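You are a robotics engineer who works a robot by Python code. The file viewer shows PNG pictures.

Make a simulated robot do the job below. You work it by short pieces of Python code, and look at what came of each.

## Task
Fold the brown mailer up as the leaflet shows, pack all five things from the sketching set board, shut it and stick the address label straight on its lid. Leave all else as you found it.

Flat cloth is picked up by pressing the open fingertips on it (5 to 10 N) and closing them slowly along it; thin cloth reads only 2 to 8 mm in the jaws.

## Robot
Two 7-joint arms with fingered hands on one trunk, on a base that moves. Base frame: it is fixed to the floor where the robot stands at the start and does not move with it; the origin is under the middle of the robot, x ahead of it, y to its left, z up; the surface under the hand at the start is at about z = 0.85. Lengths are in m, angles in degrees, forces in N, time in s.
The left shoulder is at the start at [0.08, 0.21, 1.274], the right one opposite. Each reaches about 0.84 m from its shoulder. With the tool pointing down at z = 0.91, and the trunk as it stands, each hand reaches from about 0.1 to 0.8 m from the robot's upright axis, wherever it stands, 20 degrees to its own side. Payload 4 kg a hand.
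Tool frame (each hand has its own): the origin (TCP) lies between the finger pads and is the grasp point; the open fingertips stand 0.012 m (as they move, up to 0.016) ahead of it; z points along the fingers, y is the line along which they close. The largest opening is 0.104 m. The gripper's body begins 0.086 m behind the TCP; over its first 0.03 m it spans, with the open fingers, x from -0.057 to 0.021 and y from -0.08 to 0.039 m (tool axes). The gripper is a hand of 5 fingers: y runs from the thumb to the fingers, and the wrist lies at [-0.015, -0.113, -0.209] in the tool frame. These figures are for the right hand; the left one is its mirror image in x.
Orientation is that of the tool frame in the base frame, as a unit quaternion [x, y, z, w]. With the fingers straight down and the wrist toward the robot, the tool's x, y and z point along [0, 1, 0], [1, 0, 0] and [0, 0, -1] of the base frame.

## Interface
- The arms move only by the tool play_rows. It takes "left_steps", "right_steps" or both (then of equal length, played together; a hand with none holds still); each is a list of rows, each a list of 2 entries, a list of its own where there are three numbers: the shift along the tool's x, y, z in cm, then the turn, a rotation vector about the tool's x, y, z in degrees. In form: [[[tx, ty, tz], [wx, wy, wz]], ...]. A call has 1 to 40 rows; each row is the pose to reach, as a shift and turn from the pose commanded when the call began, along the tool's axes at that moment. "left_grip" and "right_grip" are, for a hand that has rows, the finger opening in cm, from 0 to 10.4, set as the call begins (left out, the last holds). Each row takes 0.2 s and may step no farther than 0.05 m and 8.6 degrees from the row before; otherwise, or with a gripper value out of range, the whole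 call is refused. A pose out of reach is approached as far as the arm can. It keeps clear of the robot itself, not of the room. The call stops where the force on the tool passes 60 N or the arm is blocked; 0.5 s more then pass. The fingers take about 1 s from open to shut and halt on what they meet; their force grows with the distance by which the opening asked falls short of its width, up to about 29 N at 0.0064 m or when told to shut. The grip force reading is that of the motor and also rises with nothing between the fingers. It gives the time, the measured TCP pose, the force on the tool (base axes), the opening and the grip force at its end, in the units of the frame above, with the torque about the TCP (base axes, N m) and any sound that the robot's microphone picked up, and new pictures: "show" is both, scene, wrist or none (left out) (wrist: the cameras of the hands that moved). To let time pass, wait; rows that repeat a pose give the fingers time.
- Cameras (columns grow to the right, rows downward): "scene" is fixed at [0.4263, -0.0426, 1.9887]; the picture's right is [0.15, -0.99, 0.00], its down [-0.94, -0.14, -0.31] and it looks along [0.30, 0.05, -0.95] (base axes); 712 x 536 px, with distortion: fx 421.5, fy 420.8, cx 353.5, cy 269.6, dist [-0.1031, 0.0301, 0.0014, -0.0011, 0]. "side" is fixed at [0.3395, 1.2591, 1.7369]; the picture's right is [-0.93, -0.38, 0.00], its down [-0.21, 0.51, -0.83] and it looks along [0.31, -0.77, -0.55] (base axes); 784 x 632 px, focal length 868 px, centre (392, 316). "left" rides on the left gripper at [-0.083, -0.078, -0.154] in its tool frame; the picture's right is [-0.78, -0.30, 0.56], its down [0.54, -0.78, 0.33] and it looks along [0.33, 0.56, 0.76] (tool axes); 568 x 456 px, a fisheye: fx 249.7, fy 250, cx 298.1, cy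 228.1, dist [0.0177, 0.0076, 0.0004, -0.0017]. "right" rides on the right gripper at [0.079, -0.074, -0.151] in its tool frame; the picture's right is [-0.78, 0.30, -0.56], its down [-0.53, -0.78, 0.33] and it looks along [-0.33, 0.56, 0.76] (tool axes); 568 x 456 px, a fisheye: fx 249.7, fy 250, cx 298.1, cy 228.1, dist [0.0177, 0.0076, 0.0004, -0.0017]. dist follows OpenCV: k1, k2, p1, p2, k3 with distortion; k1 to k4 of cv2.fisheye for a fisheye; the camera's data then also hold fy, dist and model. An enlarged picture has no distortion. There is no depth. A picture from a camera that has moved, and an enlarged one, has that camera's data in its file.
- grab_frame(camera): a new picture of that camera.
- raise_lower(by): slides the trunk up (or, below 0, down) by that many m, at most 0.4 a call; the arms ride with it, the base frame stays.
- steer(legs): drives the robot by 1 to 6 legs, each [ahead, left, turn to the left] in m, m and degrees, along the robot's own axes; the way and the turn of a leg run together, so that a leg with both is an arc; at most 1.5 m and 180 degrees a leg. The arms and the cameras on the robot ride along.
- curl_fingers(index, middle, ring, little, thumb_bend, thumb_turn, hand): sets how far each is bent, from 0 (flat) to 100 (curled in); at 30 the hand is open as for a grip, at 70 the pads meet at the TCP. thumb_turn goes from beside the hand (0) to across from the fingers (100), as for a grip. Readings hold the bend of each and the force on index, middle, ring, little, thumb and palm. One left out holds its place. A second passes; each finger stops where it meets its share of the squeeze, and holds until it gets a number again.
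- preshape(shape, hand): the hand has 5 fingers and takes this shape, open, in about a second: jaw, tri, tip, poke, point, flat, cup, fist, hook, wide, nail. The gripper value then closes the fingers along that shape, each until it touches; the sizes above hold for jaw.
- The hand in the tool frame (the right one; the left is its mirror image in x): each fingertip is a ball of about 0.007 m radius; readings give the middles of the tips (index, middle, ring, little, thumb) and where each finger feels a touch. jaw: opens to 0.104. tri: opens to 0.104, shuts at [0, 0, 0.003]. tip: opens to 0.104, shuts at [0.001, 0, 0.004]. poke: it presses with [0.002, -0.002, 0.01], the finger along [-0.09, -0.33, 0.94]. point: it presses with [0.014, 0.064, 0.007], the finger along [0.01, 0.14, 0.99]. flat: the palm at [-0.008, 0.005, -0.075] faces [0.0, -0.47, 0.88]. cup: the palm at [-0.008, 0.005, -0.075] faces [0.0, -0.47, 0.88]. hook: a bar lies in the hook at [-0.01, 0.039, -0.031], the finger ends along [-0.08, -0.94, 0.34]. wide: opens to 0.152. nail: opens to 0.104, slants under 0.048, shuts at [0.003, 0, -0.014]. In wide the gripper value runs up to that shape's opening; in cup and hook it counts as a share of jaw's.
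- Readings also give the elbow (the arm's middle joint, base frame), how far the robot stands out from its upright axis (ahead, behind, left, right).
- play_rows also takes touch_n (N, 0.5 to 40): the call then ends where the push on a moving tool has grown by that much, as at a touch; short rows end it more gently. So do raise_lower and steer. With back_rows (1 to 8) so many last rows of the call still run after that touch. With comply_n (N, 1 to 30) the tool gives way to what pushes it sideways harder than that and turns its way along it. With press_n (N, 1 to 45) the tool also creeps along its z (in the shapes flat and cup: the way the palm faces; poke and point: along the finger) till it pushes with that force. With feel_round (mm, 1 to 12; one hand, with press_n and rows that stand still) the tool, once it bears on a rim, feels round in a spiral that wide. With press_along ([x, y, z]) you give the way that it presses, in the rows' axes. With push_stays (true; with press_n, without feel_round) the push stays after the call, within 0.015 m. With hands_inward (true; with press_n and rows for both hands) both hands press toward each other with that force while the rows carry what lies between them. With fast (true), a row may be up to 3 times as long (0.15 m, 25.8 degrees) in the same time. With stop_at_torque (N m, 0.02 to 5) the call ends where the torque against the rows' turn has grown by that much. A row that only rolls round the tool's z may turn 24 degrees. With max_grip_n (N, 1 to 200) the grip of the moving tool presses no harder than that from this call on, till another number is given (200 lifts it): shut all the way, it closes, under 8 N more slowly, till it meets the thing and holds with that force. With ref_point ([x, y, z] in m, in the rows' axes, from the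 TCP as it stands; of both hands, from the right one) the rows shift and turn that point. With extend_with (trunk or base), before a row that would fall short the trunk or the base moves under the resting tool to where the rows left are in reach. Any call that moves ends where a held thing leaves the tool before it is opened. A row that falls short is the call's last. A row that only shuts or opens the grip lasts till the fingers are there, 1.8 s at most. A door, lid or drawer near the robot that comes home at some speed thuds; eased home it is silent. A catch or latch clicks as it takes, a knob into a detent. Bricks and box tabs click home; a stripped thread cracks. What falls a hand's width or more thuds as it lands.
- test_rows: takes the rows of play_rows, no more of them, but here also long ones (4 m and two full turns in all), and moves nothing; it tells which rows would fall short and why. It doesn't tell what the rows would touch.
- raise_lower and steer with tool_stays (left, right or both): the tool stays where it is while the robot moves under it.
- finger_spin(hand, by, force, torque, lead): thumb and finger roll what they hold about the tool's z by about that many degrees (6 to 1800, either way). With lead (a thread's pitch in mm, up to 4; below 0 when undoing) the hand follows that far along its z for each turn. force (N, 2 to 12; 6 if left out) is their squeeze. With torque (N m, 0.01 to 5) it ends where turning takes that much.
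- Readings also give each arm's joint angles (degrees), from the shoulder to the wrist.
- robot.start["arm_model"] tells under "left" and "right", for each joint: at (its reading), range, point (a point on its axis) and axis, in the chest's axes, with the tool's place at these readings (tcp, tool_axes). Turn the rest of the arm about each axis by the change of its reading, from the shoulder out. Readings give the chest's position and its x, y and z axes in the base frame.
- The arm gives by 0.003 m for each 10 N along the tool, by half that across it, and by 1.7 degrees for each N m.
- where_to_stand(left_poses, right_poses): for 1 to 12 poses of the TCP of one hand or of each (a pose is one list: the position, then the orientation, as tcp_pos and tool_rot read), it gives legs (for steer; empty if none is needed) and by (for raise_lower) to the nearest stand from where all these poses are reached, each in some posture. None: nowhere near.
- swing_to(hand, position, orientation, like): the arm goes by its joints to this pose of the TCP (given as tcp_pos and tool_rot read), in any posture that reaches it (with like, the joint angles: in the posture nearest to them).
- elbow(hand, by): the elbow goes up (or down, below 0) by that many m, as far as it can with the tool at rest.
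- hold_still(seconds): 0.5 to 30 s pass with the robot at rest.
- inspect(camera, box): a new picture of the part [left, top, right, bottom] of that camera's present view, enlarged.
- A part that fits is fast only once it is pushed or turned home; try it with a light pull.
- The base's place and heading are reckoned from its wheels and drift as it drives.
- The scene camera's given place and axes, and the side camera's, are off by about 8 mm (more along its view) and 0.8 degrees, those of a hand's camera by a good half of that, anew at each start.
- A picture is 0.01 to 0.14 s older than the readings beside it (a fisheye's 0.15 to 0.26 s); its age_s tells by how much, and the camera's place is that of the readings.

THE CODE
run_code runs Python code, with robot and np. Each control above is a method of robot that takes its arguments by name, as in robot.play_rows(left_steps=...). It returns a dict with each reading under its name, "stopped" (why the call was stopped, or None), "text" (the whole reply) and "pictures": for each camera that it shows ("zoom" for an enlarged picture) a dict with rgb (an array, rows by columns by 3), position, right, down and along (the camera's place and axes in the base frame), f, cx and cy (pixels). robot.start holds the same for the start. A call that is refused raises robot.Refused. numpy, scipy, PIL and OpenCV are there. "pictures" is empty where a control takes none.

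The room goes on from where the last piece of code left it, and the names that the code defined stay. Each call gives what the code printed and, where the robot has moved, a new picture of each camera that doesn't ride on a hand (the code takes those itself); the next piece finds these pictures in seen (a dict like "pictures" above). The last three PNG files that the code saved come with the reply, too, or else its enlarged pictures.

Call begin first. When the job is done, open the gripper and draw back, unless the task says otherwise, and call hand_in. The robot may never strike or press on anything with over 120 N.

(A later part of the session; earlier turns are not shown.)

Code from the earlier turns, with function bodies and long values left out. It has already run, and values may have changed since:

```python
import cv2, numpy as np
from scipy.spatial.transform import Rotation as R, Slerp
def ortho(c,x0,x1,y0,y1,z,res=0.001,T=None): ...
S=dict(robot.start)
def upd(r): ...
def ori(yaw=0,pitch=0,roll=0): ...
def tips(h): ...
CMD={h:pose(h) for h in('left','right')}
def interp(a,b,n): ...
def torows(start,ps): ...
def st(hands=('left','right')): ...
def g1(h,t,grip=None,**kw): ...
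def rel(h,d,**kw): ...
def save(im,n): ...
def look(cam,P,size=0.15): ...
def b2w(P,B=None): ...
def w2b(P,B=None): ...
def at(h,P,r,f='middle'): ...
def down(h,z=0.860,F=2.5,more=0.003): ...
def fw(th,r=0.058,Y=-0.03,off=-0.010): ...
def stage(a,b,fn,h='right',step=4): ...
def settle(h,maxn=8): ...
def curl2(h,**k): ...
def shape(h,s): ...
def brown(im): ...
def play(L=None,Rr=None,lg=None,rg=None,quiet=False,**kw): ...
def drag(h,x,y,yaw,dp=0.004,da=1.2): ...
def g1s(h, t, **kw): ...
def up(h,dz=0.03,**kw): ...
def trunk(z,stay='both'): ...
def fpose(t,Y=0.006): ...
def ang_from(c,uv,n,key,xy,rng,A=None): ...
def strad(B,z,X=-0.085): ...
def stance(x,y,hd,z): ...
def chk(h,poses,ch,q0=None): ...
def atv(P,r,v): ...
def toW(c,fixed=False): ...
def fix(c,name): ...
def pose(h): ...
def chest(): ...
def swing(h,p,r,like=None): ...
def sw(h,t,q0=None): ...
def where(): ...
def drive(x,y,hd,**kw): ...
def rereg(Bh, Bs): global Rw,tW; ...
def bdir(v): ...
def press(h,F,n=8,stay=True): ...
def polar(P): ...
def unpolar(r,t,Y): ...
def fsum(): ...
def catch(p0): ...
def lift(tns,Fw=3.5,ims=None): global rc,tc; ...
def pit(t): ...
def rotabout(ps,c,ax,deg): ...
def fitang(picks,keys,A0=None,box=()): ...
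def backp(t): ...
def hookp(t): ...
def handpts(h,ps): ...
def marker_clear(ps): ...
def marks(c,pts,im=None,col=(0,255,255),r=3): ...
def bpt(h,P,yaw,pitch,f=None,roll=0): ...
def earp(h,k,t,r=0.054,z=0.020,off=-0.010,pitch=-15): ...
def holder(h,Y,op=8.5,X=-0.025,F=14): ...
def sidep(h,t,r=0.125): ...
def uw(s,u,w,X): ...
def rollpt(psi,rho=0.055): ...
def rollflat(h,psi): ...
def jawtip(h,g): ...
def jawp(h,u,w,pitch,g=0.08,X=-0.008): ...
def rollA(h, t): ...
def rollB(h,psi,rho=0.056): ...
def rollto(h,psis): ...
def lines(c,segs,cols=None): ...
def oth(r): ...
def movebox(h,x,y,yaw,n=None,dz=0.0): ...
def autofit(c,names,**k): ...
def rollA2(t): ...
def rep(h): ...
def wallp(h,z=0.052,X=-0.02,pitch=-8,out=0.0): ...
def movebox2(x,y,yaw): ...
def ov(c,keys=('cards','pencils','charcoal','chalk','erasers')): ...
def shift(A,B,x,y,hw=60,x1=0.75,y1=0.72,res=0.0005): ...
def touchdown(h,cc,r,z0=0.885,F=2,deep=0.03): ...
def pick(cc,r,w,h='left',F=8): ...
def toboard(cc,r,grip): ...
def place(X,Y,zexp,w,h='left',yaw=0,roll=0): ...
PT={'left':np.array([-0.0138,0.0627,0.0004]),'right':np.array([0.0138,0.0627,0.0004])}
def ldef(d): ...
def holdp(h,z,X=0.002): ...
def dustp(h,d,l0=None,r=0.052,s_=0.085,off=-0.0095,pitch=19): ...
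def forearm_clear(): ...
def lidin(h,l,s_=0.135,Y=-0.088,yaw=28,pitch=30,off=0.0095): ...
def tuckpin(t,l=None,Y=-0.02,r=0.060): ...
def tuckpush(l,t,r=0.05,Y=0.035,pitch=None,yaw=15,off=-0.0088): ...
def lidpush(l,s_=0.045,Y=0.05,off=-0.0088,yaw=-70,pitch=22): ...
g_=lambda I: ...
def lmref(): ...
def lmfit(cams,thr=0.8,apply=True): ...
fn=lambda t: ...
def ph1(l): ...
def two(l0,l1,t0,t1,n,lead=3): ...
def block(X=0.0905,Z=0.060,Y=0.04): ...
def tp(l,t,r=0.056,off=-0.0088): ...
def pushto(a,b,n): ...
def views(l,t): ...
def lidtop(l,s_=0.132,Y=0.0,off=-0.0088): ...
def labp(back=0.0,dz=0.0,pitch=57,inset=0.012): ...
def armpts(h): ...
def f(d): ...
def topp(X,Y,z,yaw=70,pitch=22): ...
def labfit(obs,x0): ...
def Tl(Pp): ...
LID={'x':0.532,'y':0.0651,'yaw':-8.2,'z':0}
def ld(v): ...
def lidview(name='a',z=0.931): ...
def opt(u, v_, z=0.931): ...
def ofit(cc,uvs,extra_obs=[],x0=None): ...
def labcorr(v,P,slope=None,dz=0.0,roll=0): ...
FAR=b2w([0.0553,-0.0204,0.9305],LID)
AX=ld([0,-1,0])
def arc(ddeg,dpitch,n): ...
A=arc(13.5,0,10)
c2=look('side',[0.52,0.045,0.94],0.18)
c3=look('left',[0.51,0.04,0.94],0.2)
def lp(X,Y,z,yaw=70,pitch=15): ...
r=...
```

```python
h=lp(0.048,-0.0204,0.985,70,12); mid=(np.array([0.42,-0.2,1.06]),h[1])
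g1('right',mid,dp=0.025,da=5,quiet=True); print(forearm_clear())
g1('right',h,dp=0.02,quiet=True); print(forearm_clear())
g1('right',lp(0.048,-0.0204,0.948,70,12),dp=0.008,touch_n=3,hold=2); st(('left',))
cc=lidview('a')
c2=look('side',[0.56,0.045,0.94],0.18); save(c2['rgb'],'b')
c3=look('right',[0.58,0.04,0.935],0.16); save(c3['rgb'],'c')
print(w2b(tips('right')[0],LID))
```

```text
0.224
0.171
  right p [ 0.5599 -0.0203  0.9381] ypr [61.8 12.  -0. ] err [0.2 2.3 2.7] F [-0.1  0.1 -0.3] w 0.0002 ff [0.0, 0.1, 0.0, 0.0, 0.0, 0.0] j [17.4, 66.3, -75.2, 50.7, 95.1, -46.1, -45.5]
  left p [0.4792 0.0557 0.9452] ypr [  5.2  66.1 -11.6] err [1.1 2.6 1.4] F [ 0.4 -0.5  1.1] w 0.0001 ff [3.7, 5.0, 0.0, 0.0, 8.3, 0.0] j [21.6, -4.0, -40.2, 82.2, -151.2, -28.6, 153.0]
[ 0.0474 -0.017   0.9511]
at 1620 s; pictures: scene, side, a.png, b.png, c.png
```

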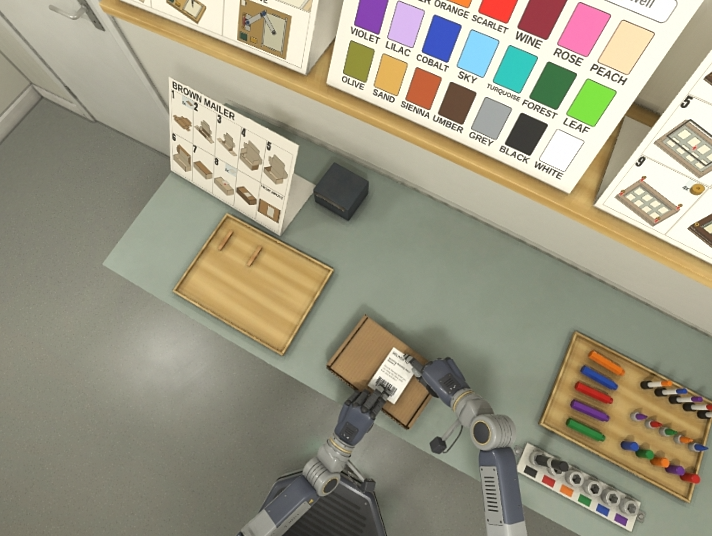

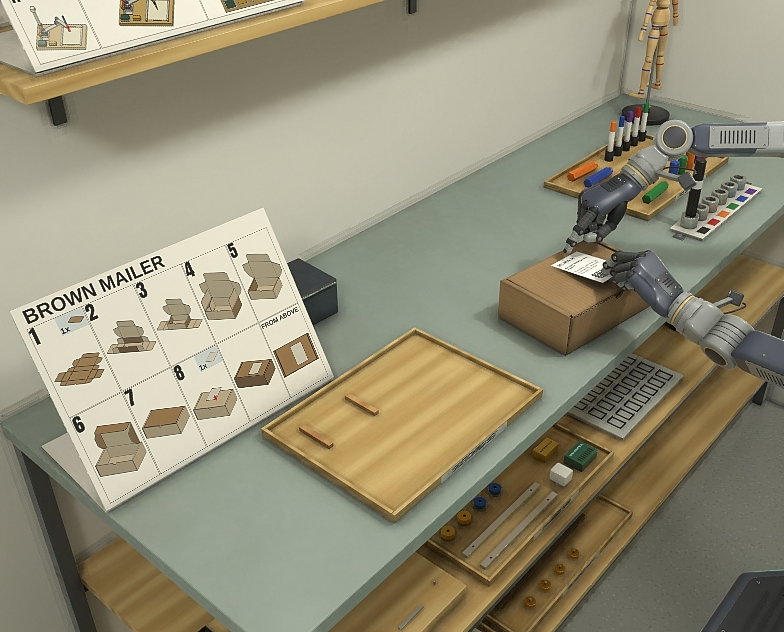

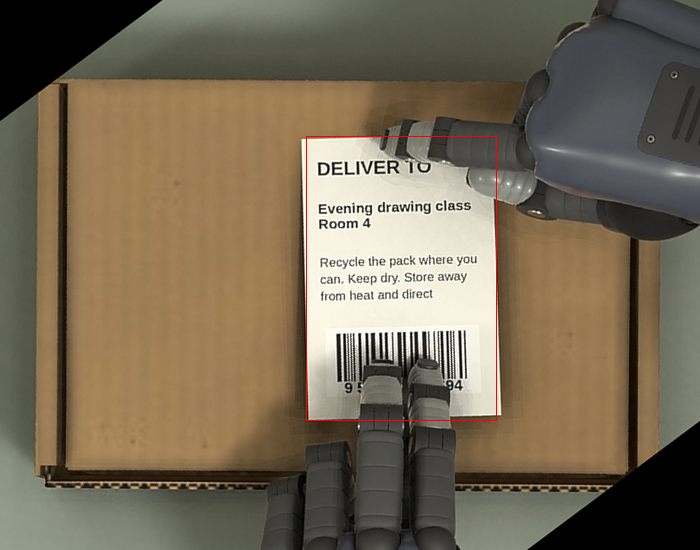

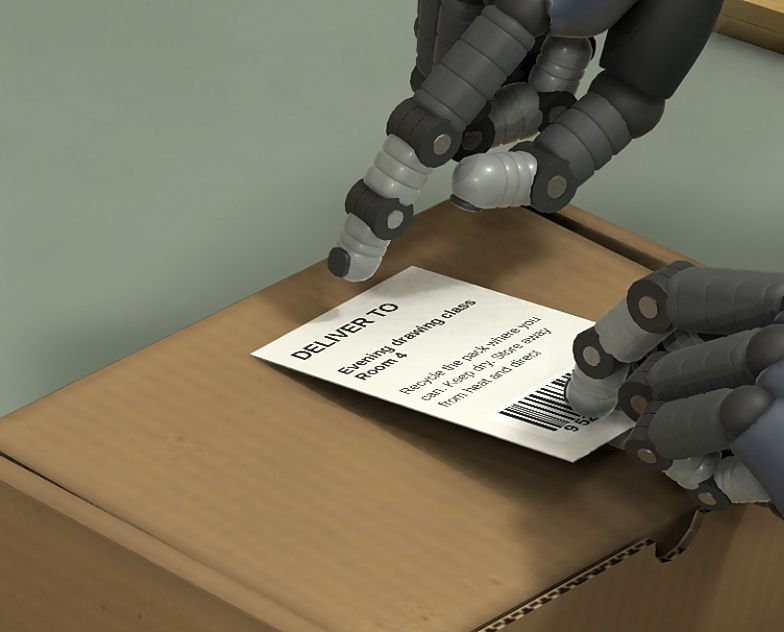

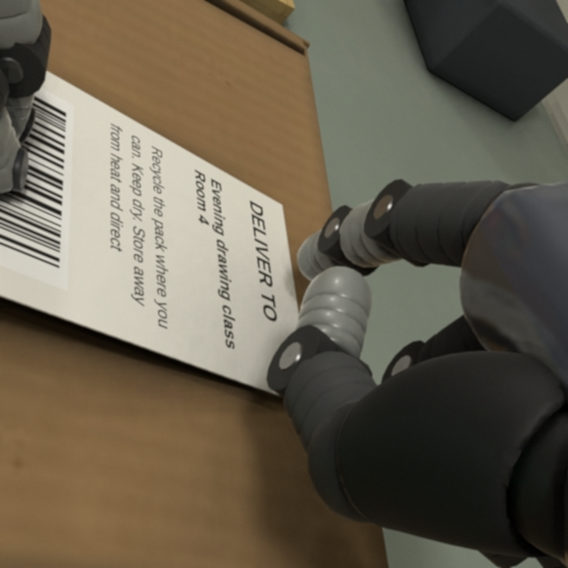

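```python
t=rotabout(CMD['left'],CMD['left'][0],[0,0,1],-1.1); t=(t[0]+ld([0,-0.0005,0]),t[1])
g1('left',t,da=0.4,hold=2)
g1('right',lp(0.0445,-0.022,0.943,70,12),dp=0.004,touch_n=2,hold=2)
cc=lidview('a')
c2=look('side',[0.56,0.045,0.94],0.16); save(c2['rgb'],'b')
print(w2b(tips('right')[0],LID))
```

```text
left p [0.48   0.0542 0.9454] ypr [  3.8  66.1 -11.3] err [1.9 1.6 1.6] F [-0.2 -0.2 -0.2] w 0.0001 ff [3.6, 5.0, 0.1, 0.0, 8.0, 0.1] j [21.2, -4.0, -39.1, 82.3, -154.1, -27.7, 156.0]
  right p [ 0.5564 -0.0218  0.9333] ypr [61.8 11.9  0.1] err [0.4 1.9 2.9] F [-0.8 -0.6  0. ] w 0.0002 ff [0.0, 0.1, 0.0, 0.0, 0.0, 0.0] j [18.3, 65.5, -75.6, 52.1, 94.4, -45.7, -45.0]
[ 0.0442 -0.019   0.9463]
at 1623 s; pictures: scene, side, a.png, b.png
```

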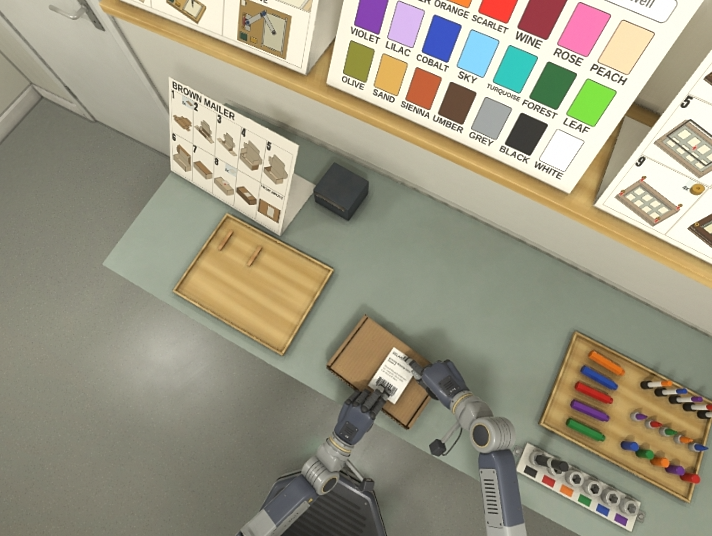

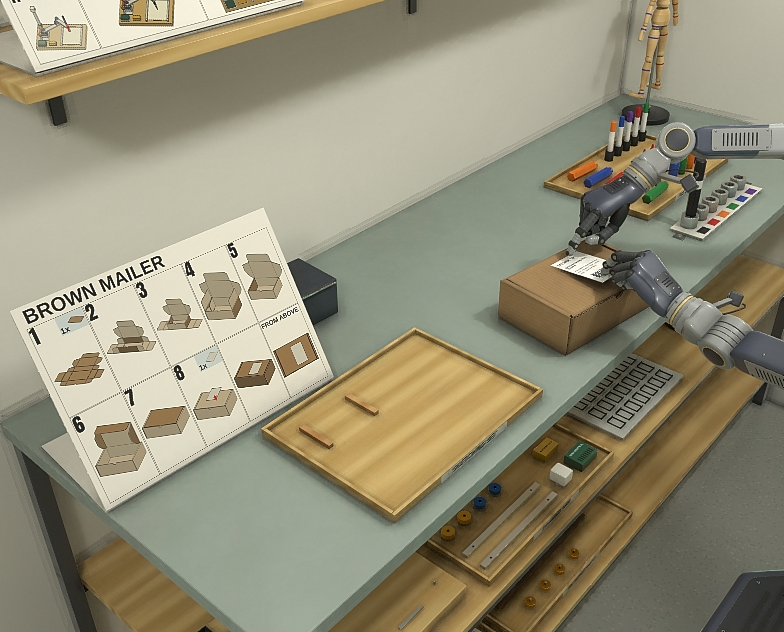

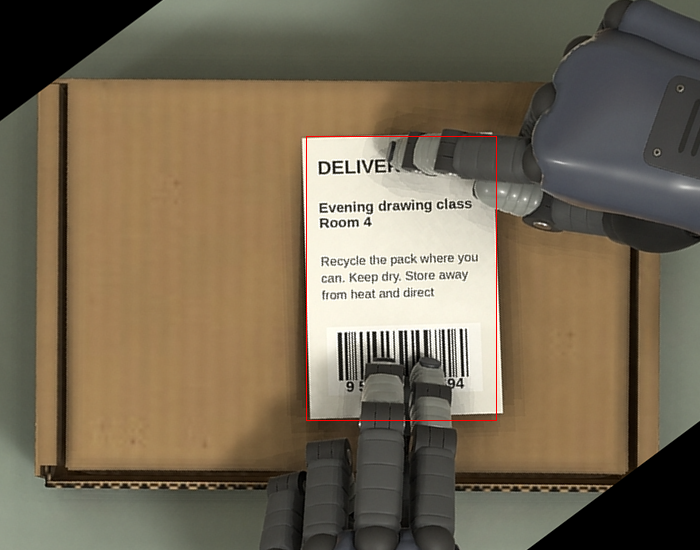

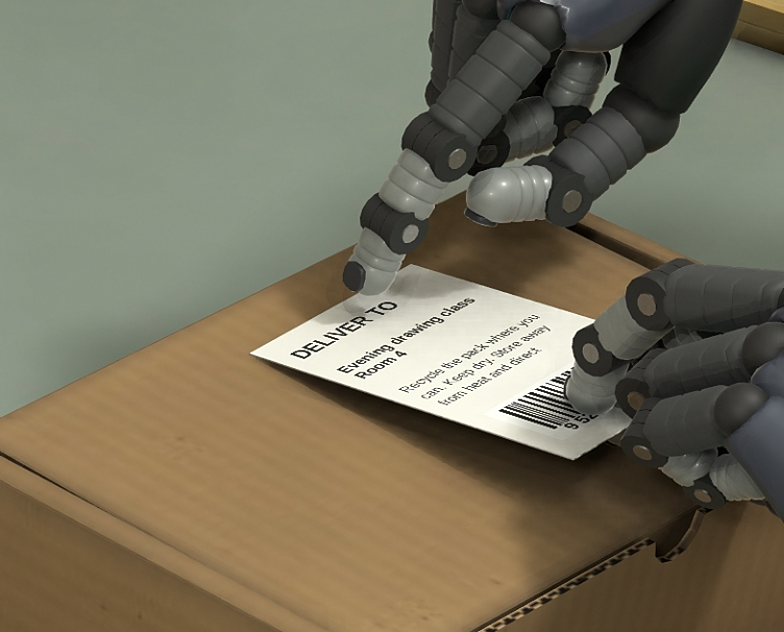

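```python
rel('left',ld([-0.001,0.003,0]),dp=0.001,hold=2)
cc=lidview('a')
def edges(cc,z=0.931):
    im=ortho(cc,-0.11,0.11,-0.14,0.14,z,0.0002,T=Tl).astype(float); g=im[...,2]  # blue: label bright, card dark
    out={}
    rows=np.arange(300,800,10); xs=[]
    for v_ in rows:
        a=g[v_-3:v_+4,540:680].mean(0); d=np.convolve(a,[1,1,0,-1,-1],'same')[3:-3]; k=np.argmax(d); xs.append(543+k)
    xs=np.array(xs,float); pf=np.polyfit(rows,xs,1); out['left']=(np.degrees(np.arctan(pf[0])),0.14-np.polyval(pf,550)*0.0002,np.std(xs-np.polyval(pf,rows)))
    return out
print(edges(cc))
```

```text
left p [0.4794 0.0571 0.9465] ypr [  3.8  66.1 -11.3] err [1.9 1.5 2.7] F [-0.3  0.2  1.1] w 0.0001 ff [3.6, 4.7, 0.0, 0.1, 8.0, 0.0] j [21.1, -4.4, -38.2, 82.7, -155.9, -27.3, 157.6]
{'left': (np.float64(1.702277246314955), np.float64(0.01901428091236504), np.float64(18.137763276177836))}
at 1624 s; pictures: scene, side, a.png
```

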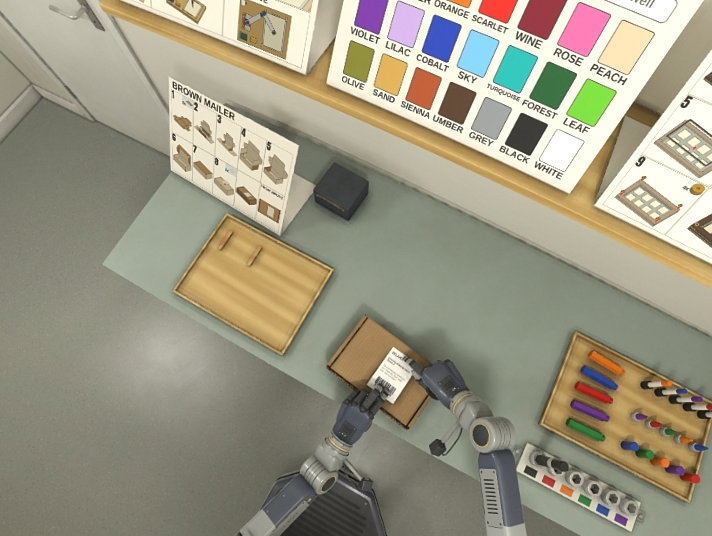

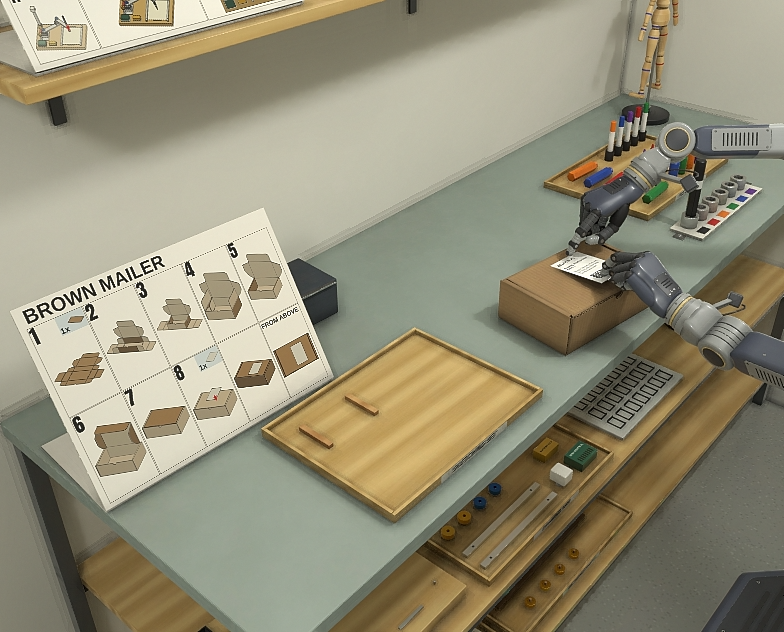

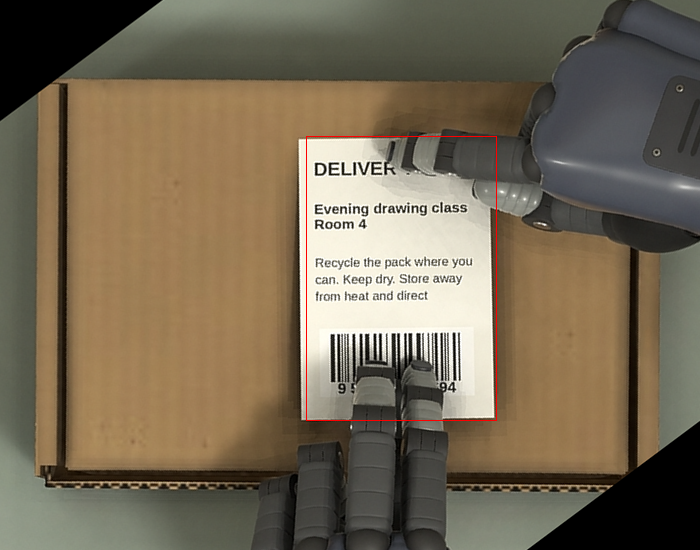

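```python
rel('right',[0,0,0.004],quiet=True)
rel('left',[0,0,0.003],dp=0.0015,quiet=True,hold=1)
t=rotabout(CMD['left'],CMD['left'][0],[0,0,1],-1.2); t=(t[0]+ld([0,-0.0012,0]),t[1])
g1('left',t,da=0.4,hold=1)
rel('left',[0,0,-0.004],dp=0.0015,hold=2,touch_n=3)
cc=lidview('a')
```

```text
left p [0.4788 0.0556 0.9477] ypr [  2.4  66.1 -11.1] err [1.5 1.2 0.9] F [-0.3 -0.2 -0.2] w 0.0001 ff [3.4, 4.6, 0.1, 0.0, 7.7, 0.0] j [20.5, -4.7, -36.6, 83.4, -159.7, -25.9, 161.2]
  left p [0.4785 0.0551 0.9447] ypr [  2.4  66.1 -11.1] err [1.1 0.6 1.9] F [ 0.7 -0.2 -0.3] w 0.0001 ff [3.5, 5.2, 0.0, 0.0, 8.2, 0.0] j [20.3, -4.5, -36.6, 82.6, -159.8, -26.7, 161.5]
at 1628 s; pictures: scene, side, a.png
```

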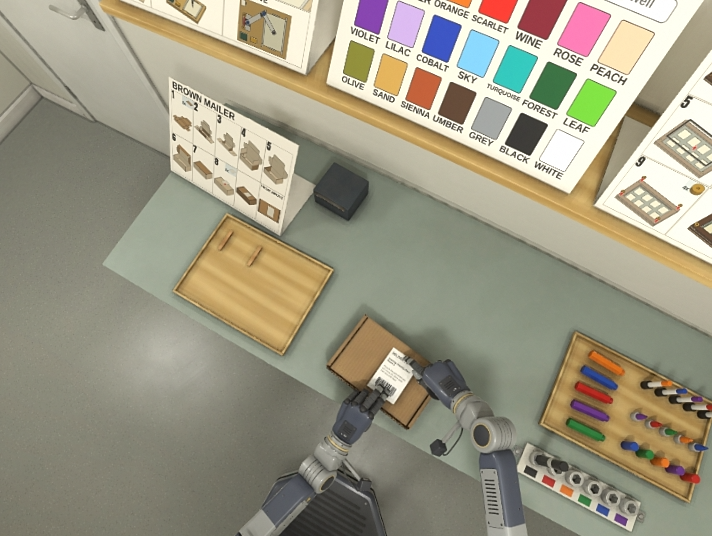

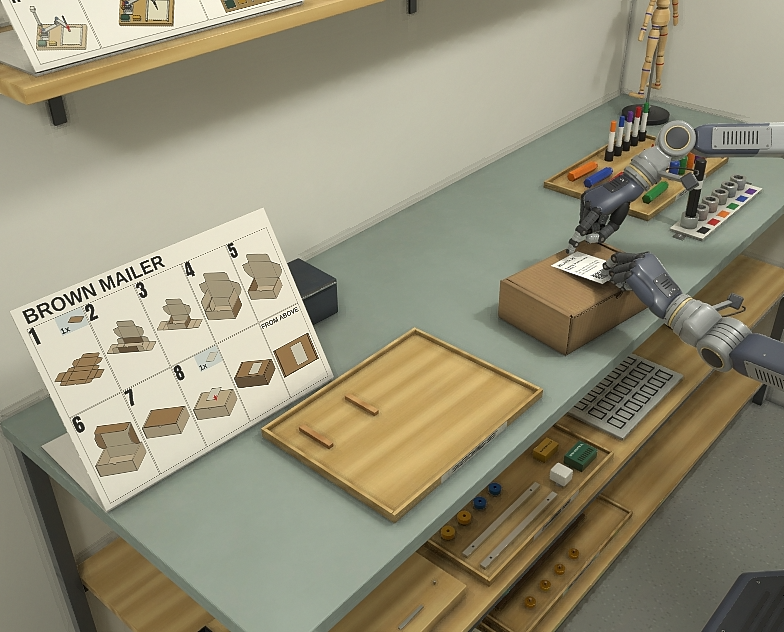

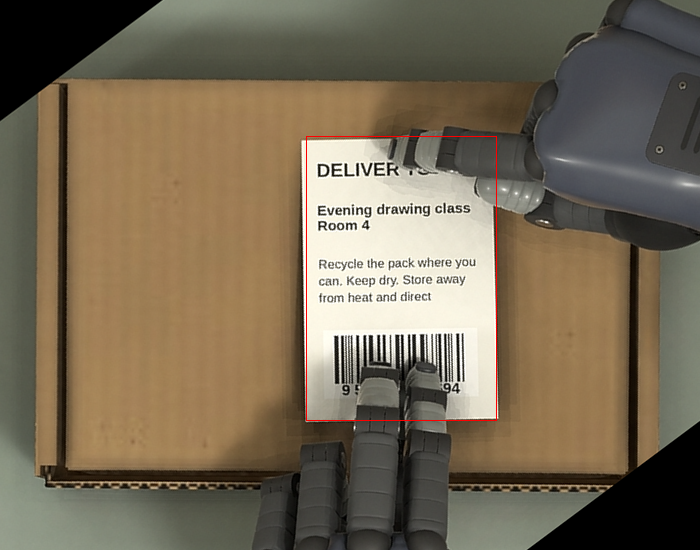

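```python
g1('right',lp(0.0435,-0.022,0.931,70,12),dp=0.0012,touch_n=1.5)
print(w2b(tips('right')[0],LID))
r=upd(robot.hold_still(seconds=0.8)); st(('right','left'))
cc=lidview('a')
c2=look('side',[0.55,0.045,0.94],0.16); save(c2['rgb'],'b')
```

```text
>> stopped in row 14 (right hand): the force on the tool changed by as much as was asked; the commanded pose now lies on the row's line, as far along as the tool got
  right p [ 0.5559 -0.0217  0.9239] ypr [61.8 12.  -0. ] err [0. 0. 0.] F [ 0.4 -0.5  0.6] w 0.0959 ff [0.9, 0.2, 0.0, 0.1, 0.1, 0.0] j [18.1, 64.9, -76.4, 51.0, 95.6, -44.6, -46.6]
[ 0.0437 -0.0191  0.9369]
  right p [ 0.5558 -0.0216  0.924 ] ypr [62.  12.   0.2] err [-0.   0.1  0.1] F [-0.7 -0.2  0.8] w 0.0959 ff [1.1, 0.1, 0.1, 0.1, 0.0, 0.0] j [18.1, 64.9, -76.4, 51.0, 95.6, -44.6, -46.6]
  left p [0.4785 0.0551 0.9446] ypr [  2.4  66.1 -11.1] err [1.1 0.6 1.8] F [-0.4  0.1  0. ] w 0.0001 ff [3.0, 5.5, 0.0, 0.0, 8.2, 0.1] j [20.2, -4.4, -36.6, 82.3, -159.9, -26.9, 161.6]
at 1632 s; pictures: scene, side, a.png, b.png
```

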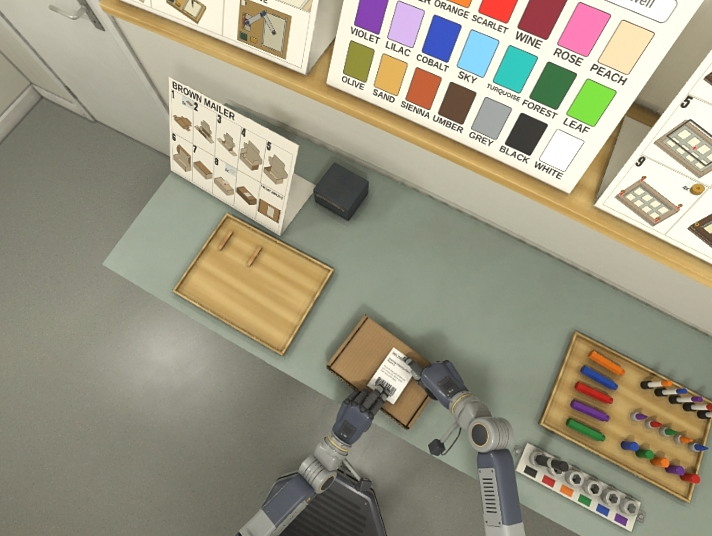

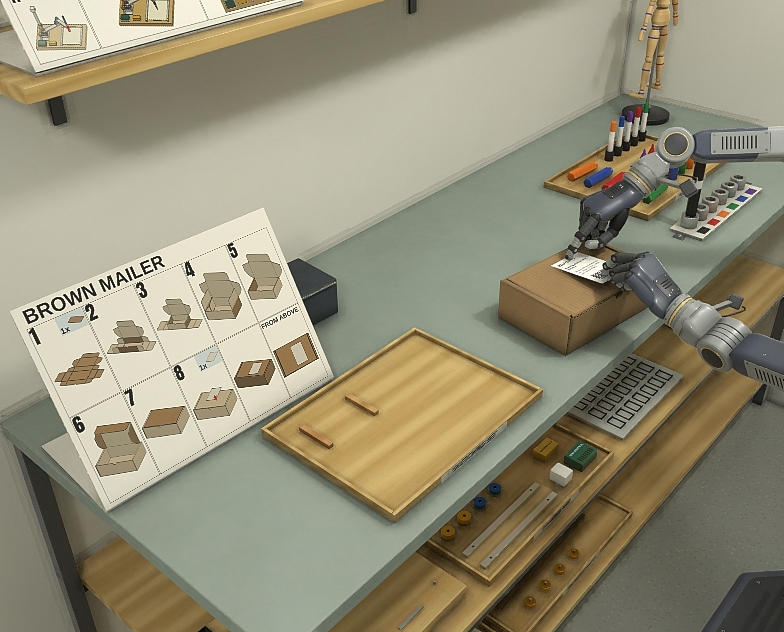

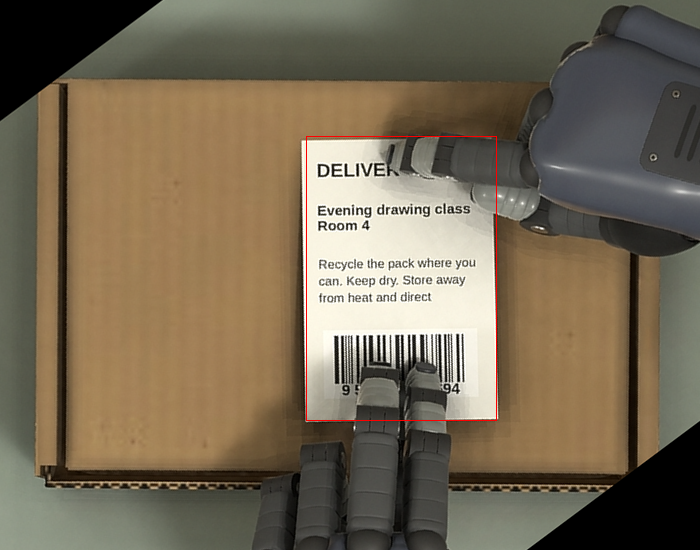

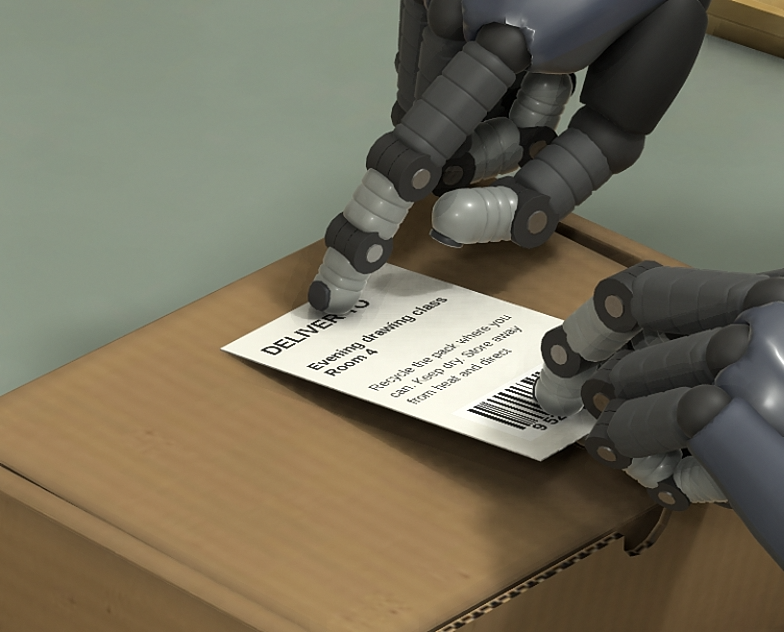

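```python
rel('left',ld([0,0.0022,0]),dp=0.0008,hold=2)
press('right',2,n=5,stay=True)
cc=lidview('a')
```

```text
left p [0.4786 0.056  0.9438] ypr [  2.5  66.1 -11.3] err [ 0.9 -0.7  1. ] F [-0.1 -0.   0.4] w 0.0001 ff [3.5, 4.7, 0.0, 0.1, 7.9, 0.0] j [20.2, -4.5, -36.1, 82.4, -160.7, -26.7, 162.4]
  right p [ 0.5557 -0.0219  0.9234] ypr [61.8 12.   0.1] err [0. 0. 0.] F [0.  0.2 2. ] w 0.0959 ff [2.0, 0.0, 0.0, 0.1, 0.0, 0.0] j [18.1, 64.7, -76.3, 51.0, 95.7, -44.5, -46.9]
at 1635 s; pictures: scene, side, a.png
```

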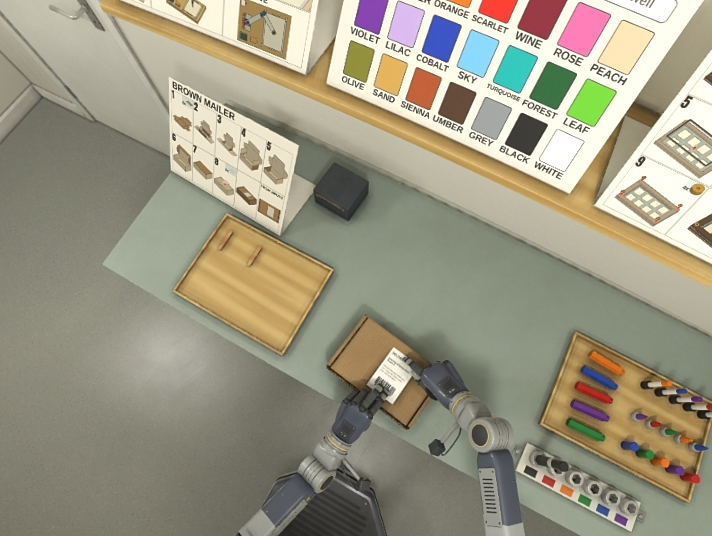

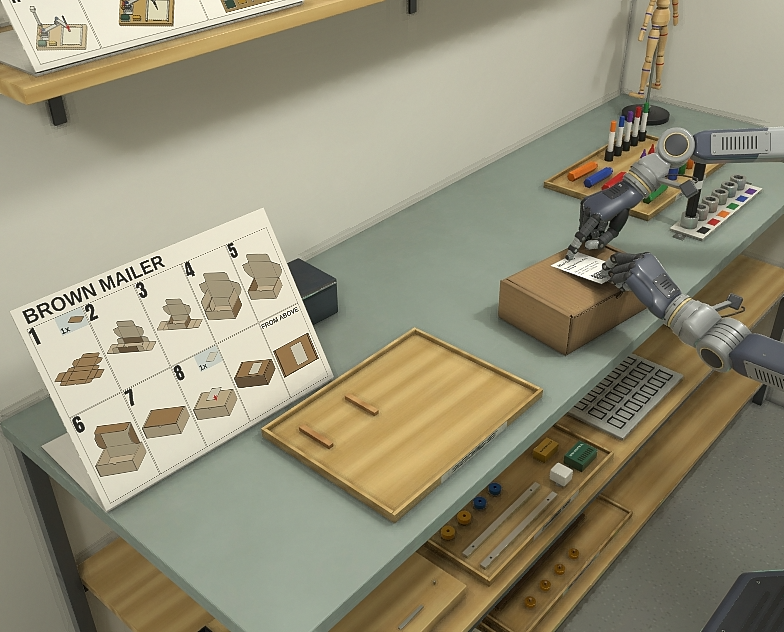

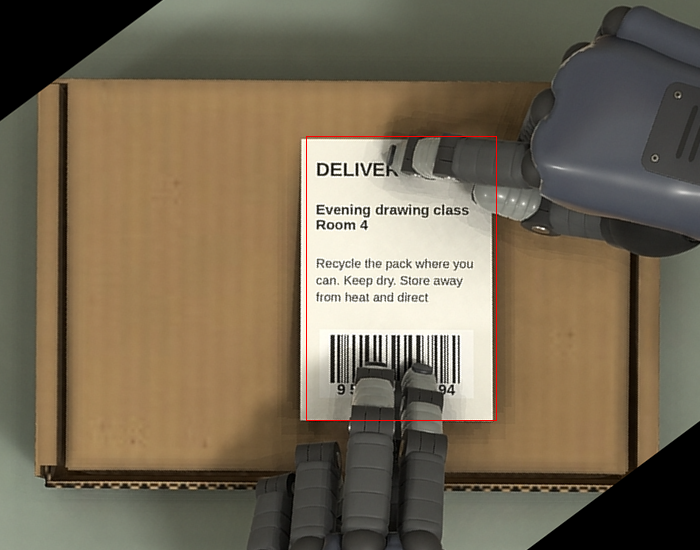

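```python
r=play(L=[CMD['left']]*4,lg=0.8)
print(tips('left')); st(('right',))
cc=lidview('a')
c2=look('side',[0.52,0.045,0.94],0.18); save(c2['rgb'],'b')
```

```text
left p [0.4789 0.0571 0.949 ] ypr [  2.5  66.1 -11.1] err [1.3 0.4 6.2] F [ 2.2 -2.2  9.9] w 0.0077 ff [0.1, 0.1, 0.1, 0.0, 9.9, 0.0] j [20.4, -4.5, -36.2, 83.3, -160.1, -25.8, 161.7]
[[0.486  0.0478 0.9585]
 [0.488  0.0651 0.9571]
 [0.4293 0.0898 0.9627]
 [0.4241 0.1019 0.9635]
 [0.4756 0.0565 0.9366]]
  right p [ 0.5555 -0.0222  0.9234] ypr [61.7 12.2  0.2] err [-0.2 -0.3  0. ] F [0.8 0.4 2.2] w 0.0959 ff [1.9, 0.0, 0.0, 0.0, 0.2, 0.0] j [18.1, 64.7, -76.3, 50.9, 95.7, -44.5, -46.9]
at 1637 s; pictures: scene, side, a.png, b.png
```

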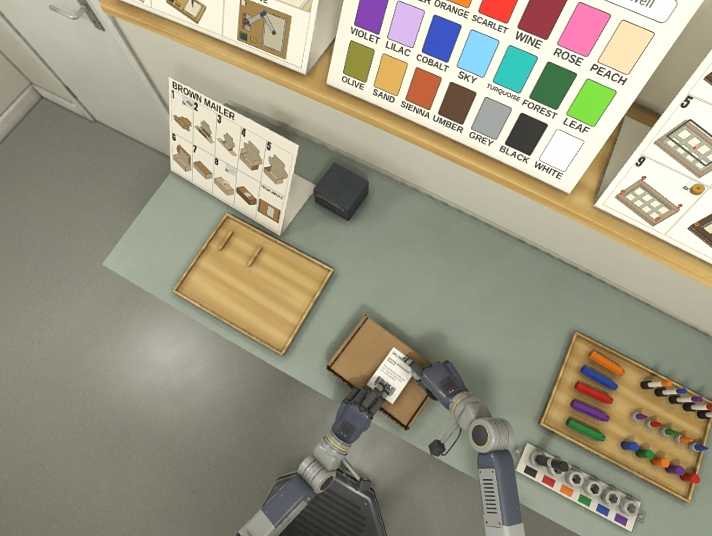

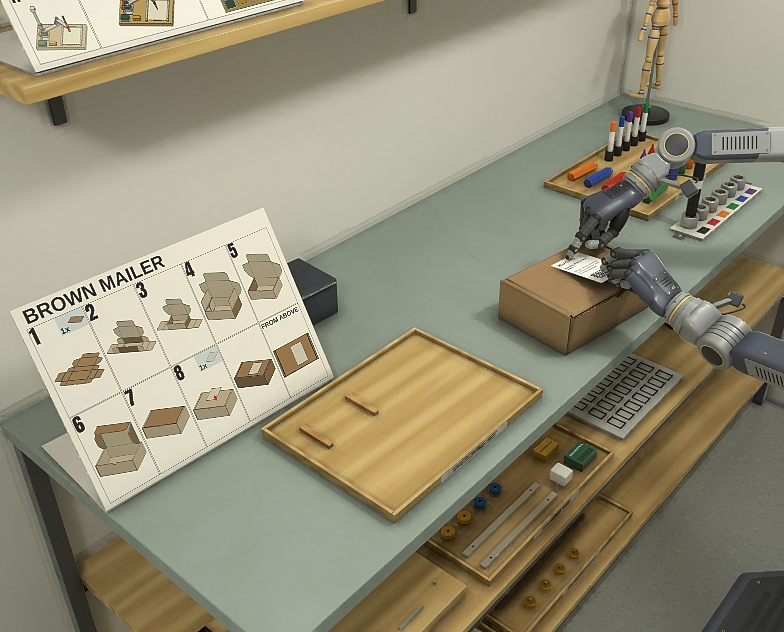

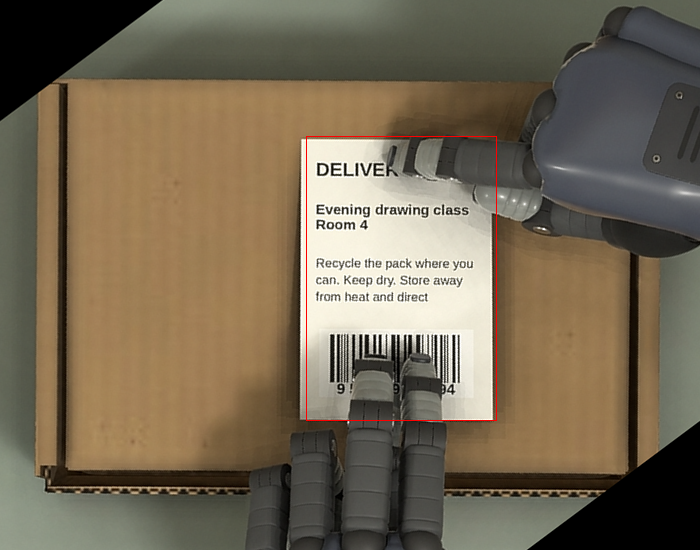

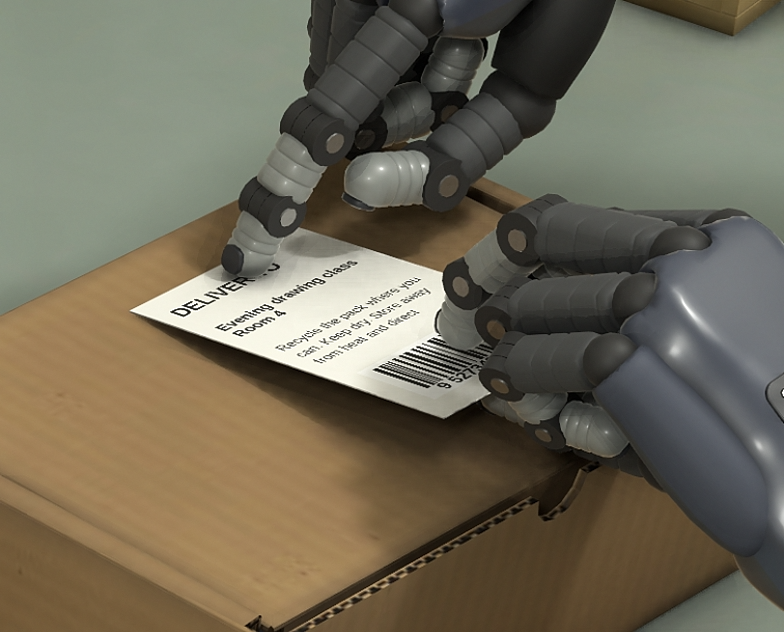

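```python
rel('left',[0,0,0.010],dp=0.002,hold=2)
print(tips('left')[4]); st(('right',))
cc=lidview('a')
c3=look('left',[0.48,0.045,0.93],0.16); save(c3['rgb'],'c')
```

```text
left p [0.4778 0.0572 0.954 ] ypr [  2.3  66.  -11.2] err [0.2 0.5 1.2] F [-0.   0.4 -1.5] w 0.0072 ff [0.0, 0.0, 0.1, 0.1, 0.2, 0.0] j [20.3, -5.0, -35.8, 84.8, -160.2, -24.6, 161.6]
[0.4763 0.0574 0.9395]
  right p [ 0.5551 -0.0228  0.924 ] ypr [61.7 12.1  0.2] err [-0.6 -0.9  0.6] F [ 0.6 -0.5  2.2] w 0.0 ff [2.5, 0.0, 0.0, 0.1, 0.0, 0.1] j [18.3, 64.7, -76.4, 51.2, 95.6, -44.6, -46.6]
at 1638 s; pictures: scene, side, a.png, c.png
```

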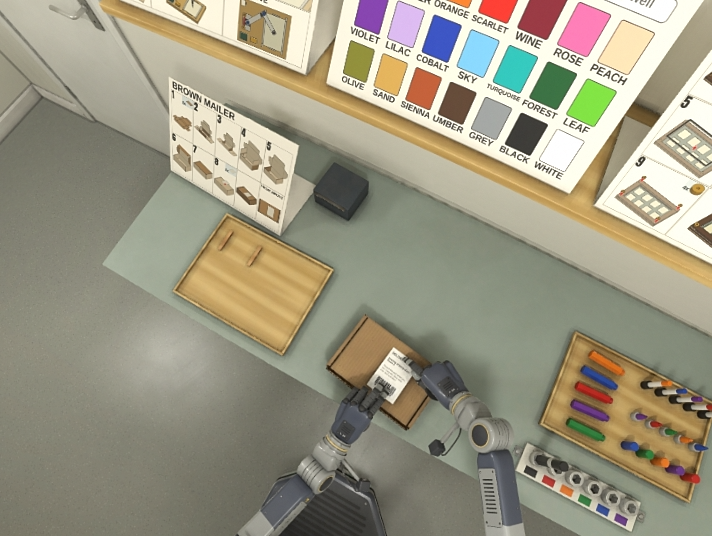

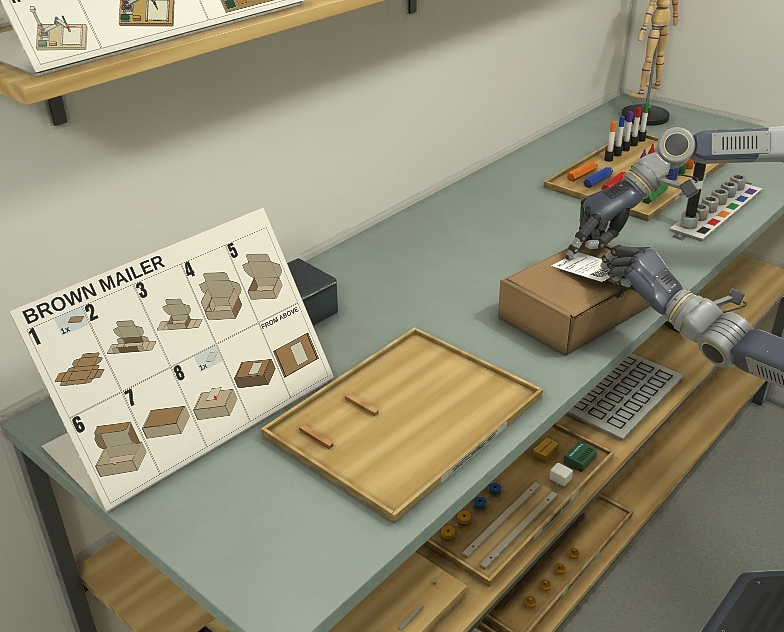

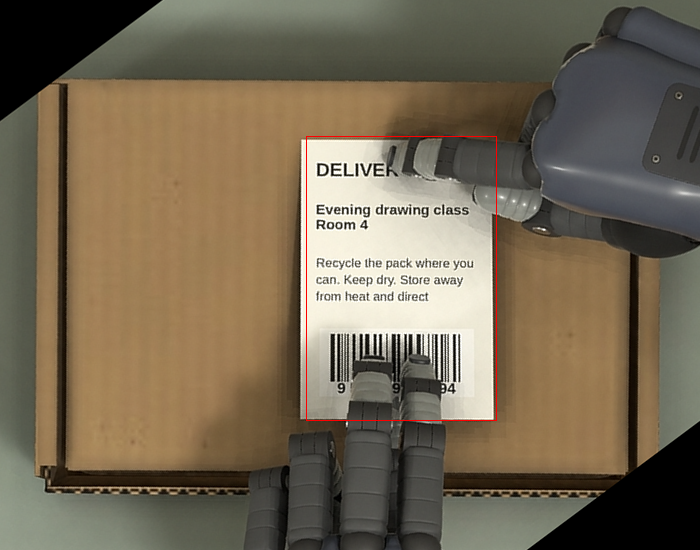

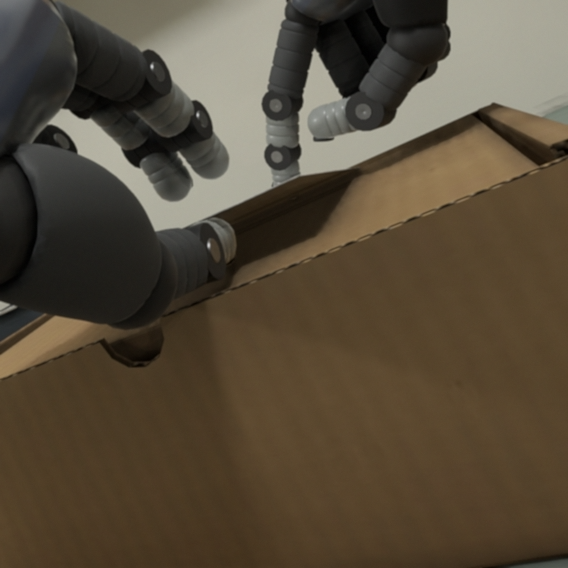

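```python
g1s('left',CMD['left'][0]+ld([-0.028,0,0.0]),dp=0.002,hold=2)
st(('right',))
cc=lidview('a')
c2=look('side',[0.52,0.045,0.94],0.18); save(c2['rgb'],'b')
c3=look('right',[0.53,0.045,0.93],0.2); save(c3['rgb'],'c')
```

```text
left p [0.4515 0.0621 0.9551] ypr [  2.4  66.1 -11.1] err [1.6 1.5 2.3] F [-0.6 -1.   0.1] w 0.0068 ff [0.0, 0.1, 0.0, 0.0, 0.0, 0.1] j [-11.1, -9.1, -7.6, 88.9, -153.2, -26.7, 156.3]
  right p [ 0.5555 -0.0221  0.9216] ypr [61.9 11.9  0.1] err [-0.2 -0.2 -1.8] F [-0.7  0.4  0.9] w 0.0 ff [1.3, 0.0, 0.0, 0.0, 0.0, 0.1] j [18.1, 64.6, -76.3, 50.9, 95.6, -44.6, -46.9]
at 1642 s; pictures: scene, side, a.png, b.png, c.png
```

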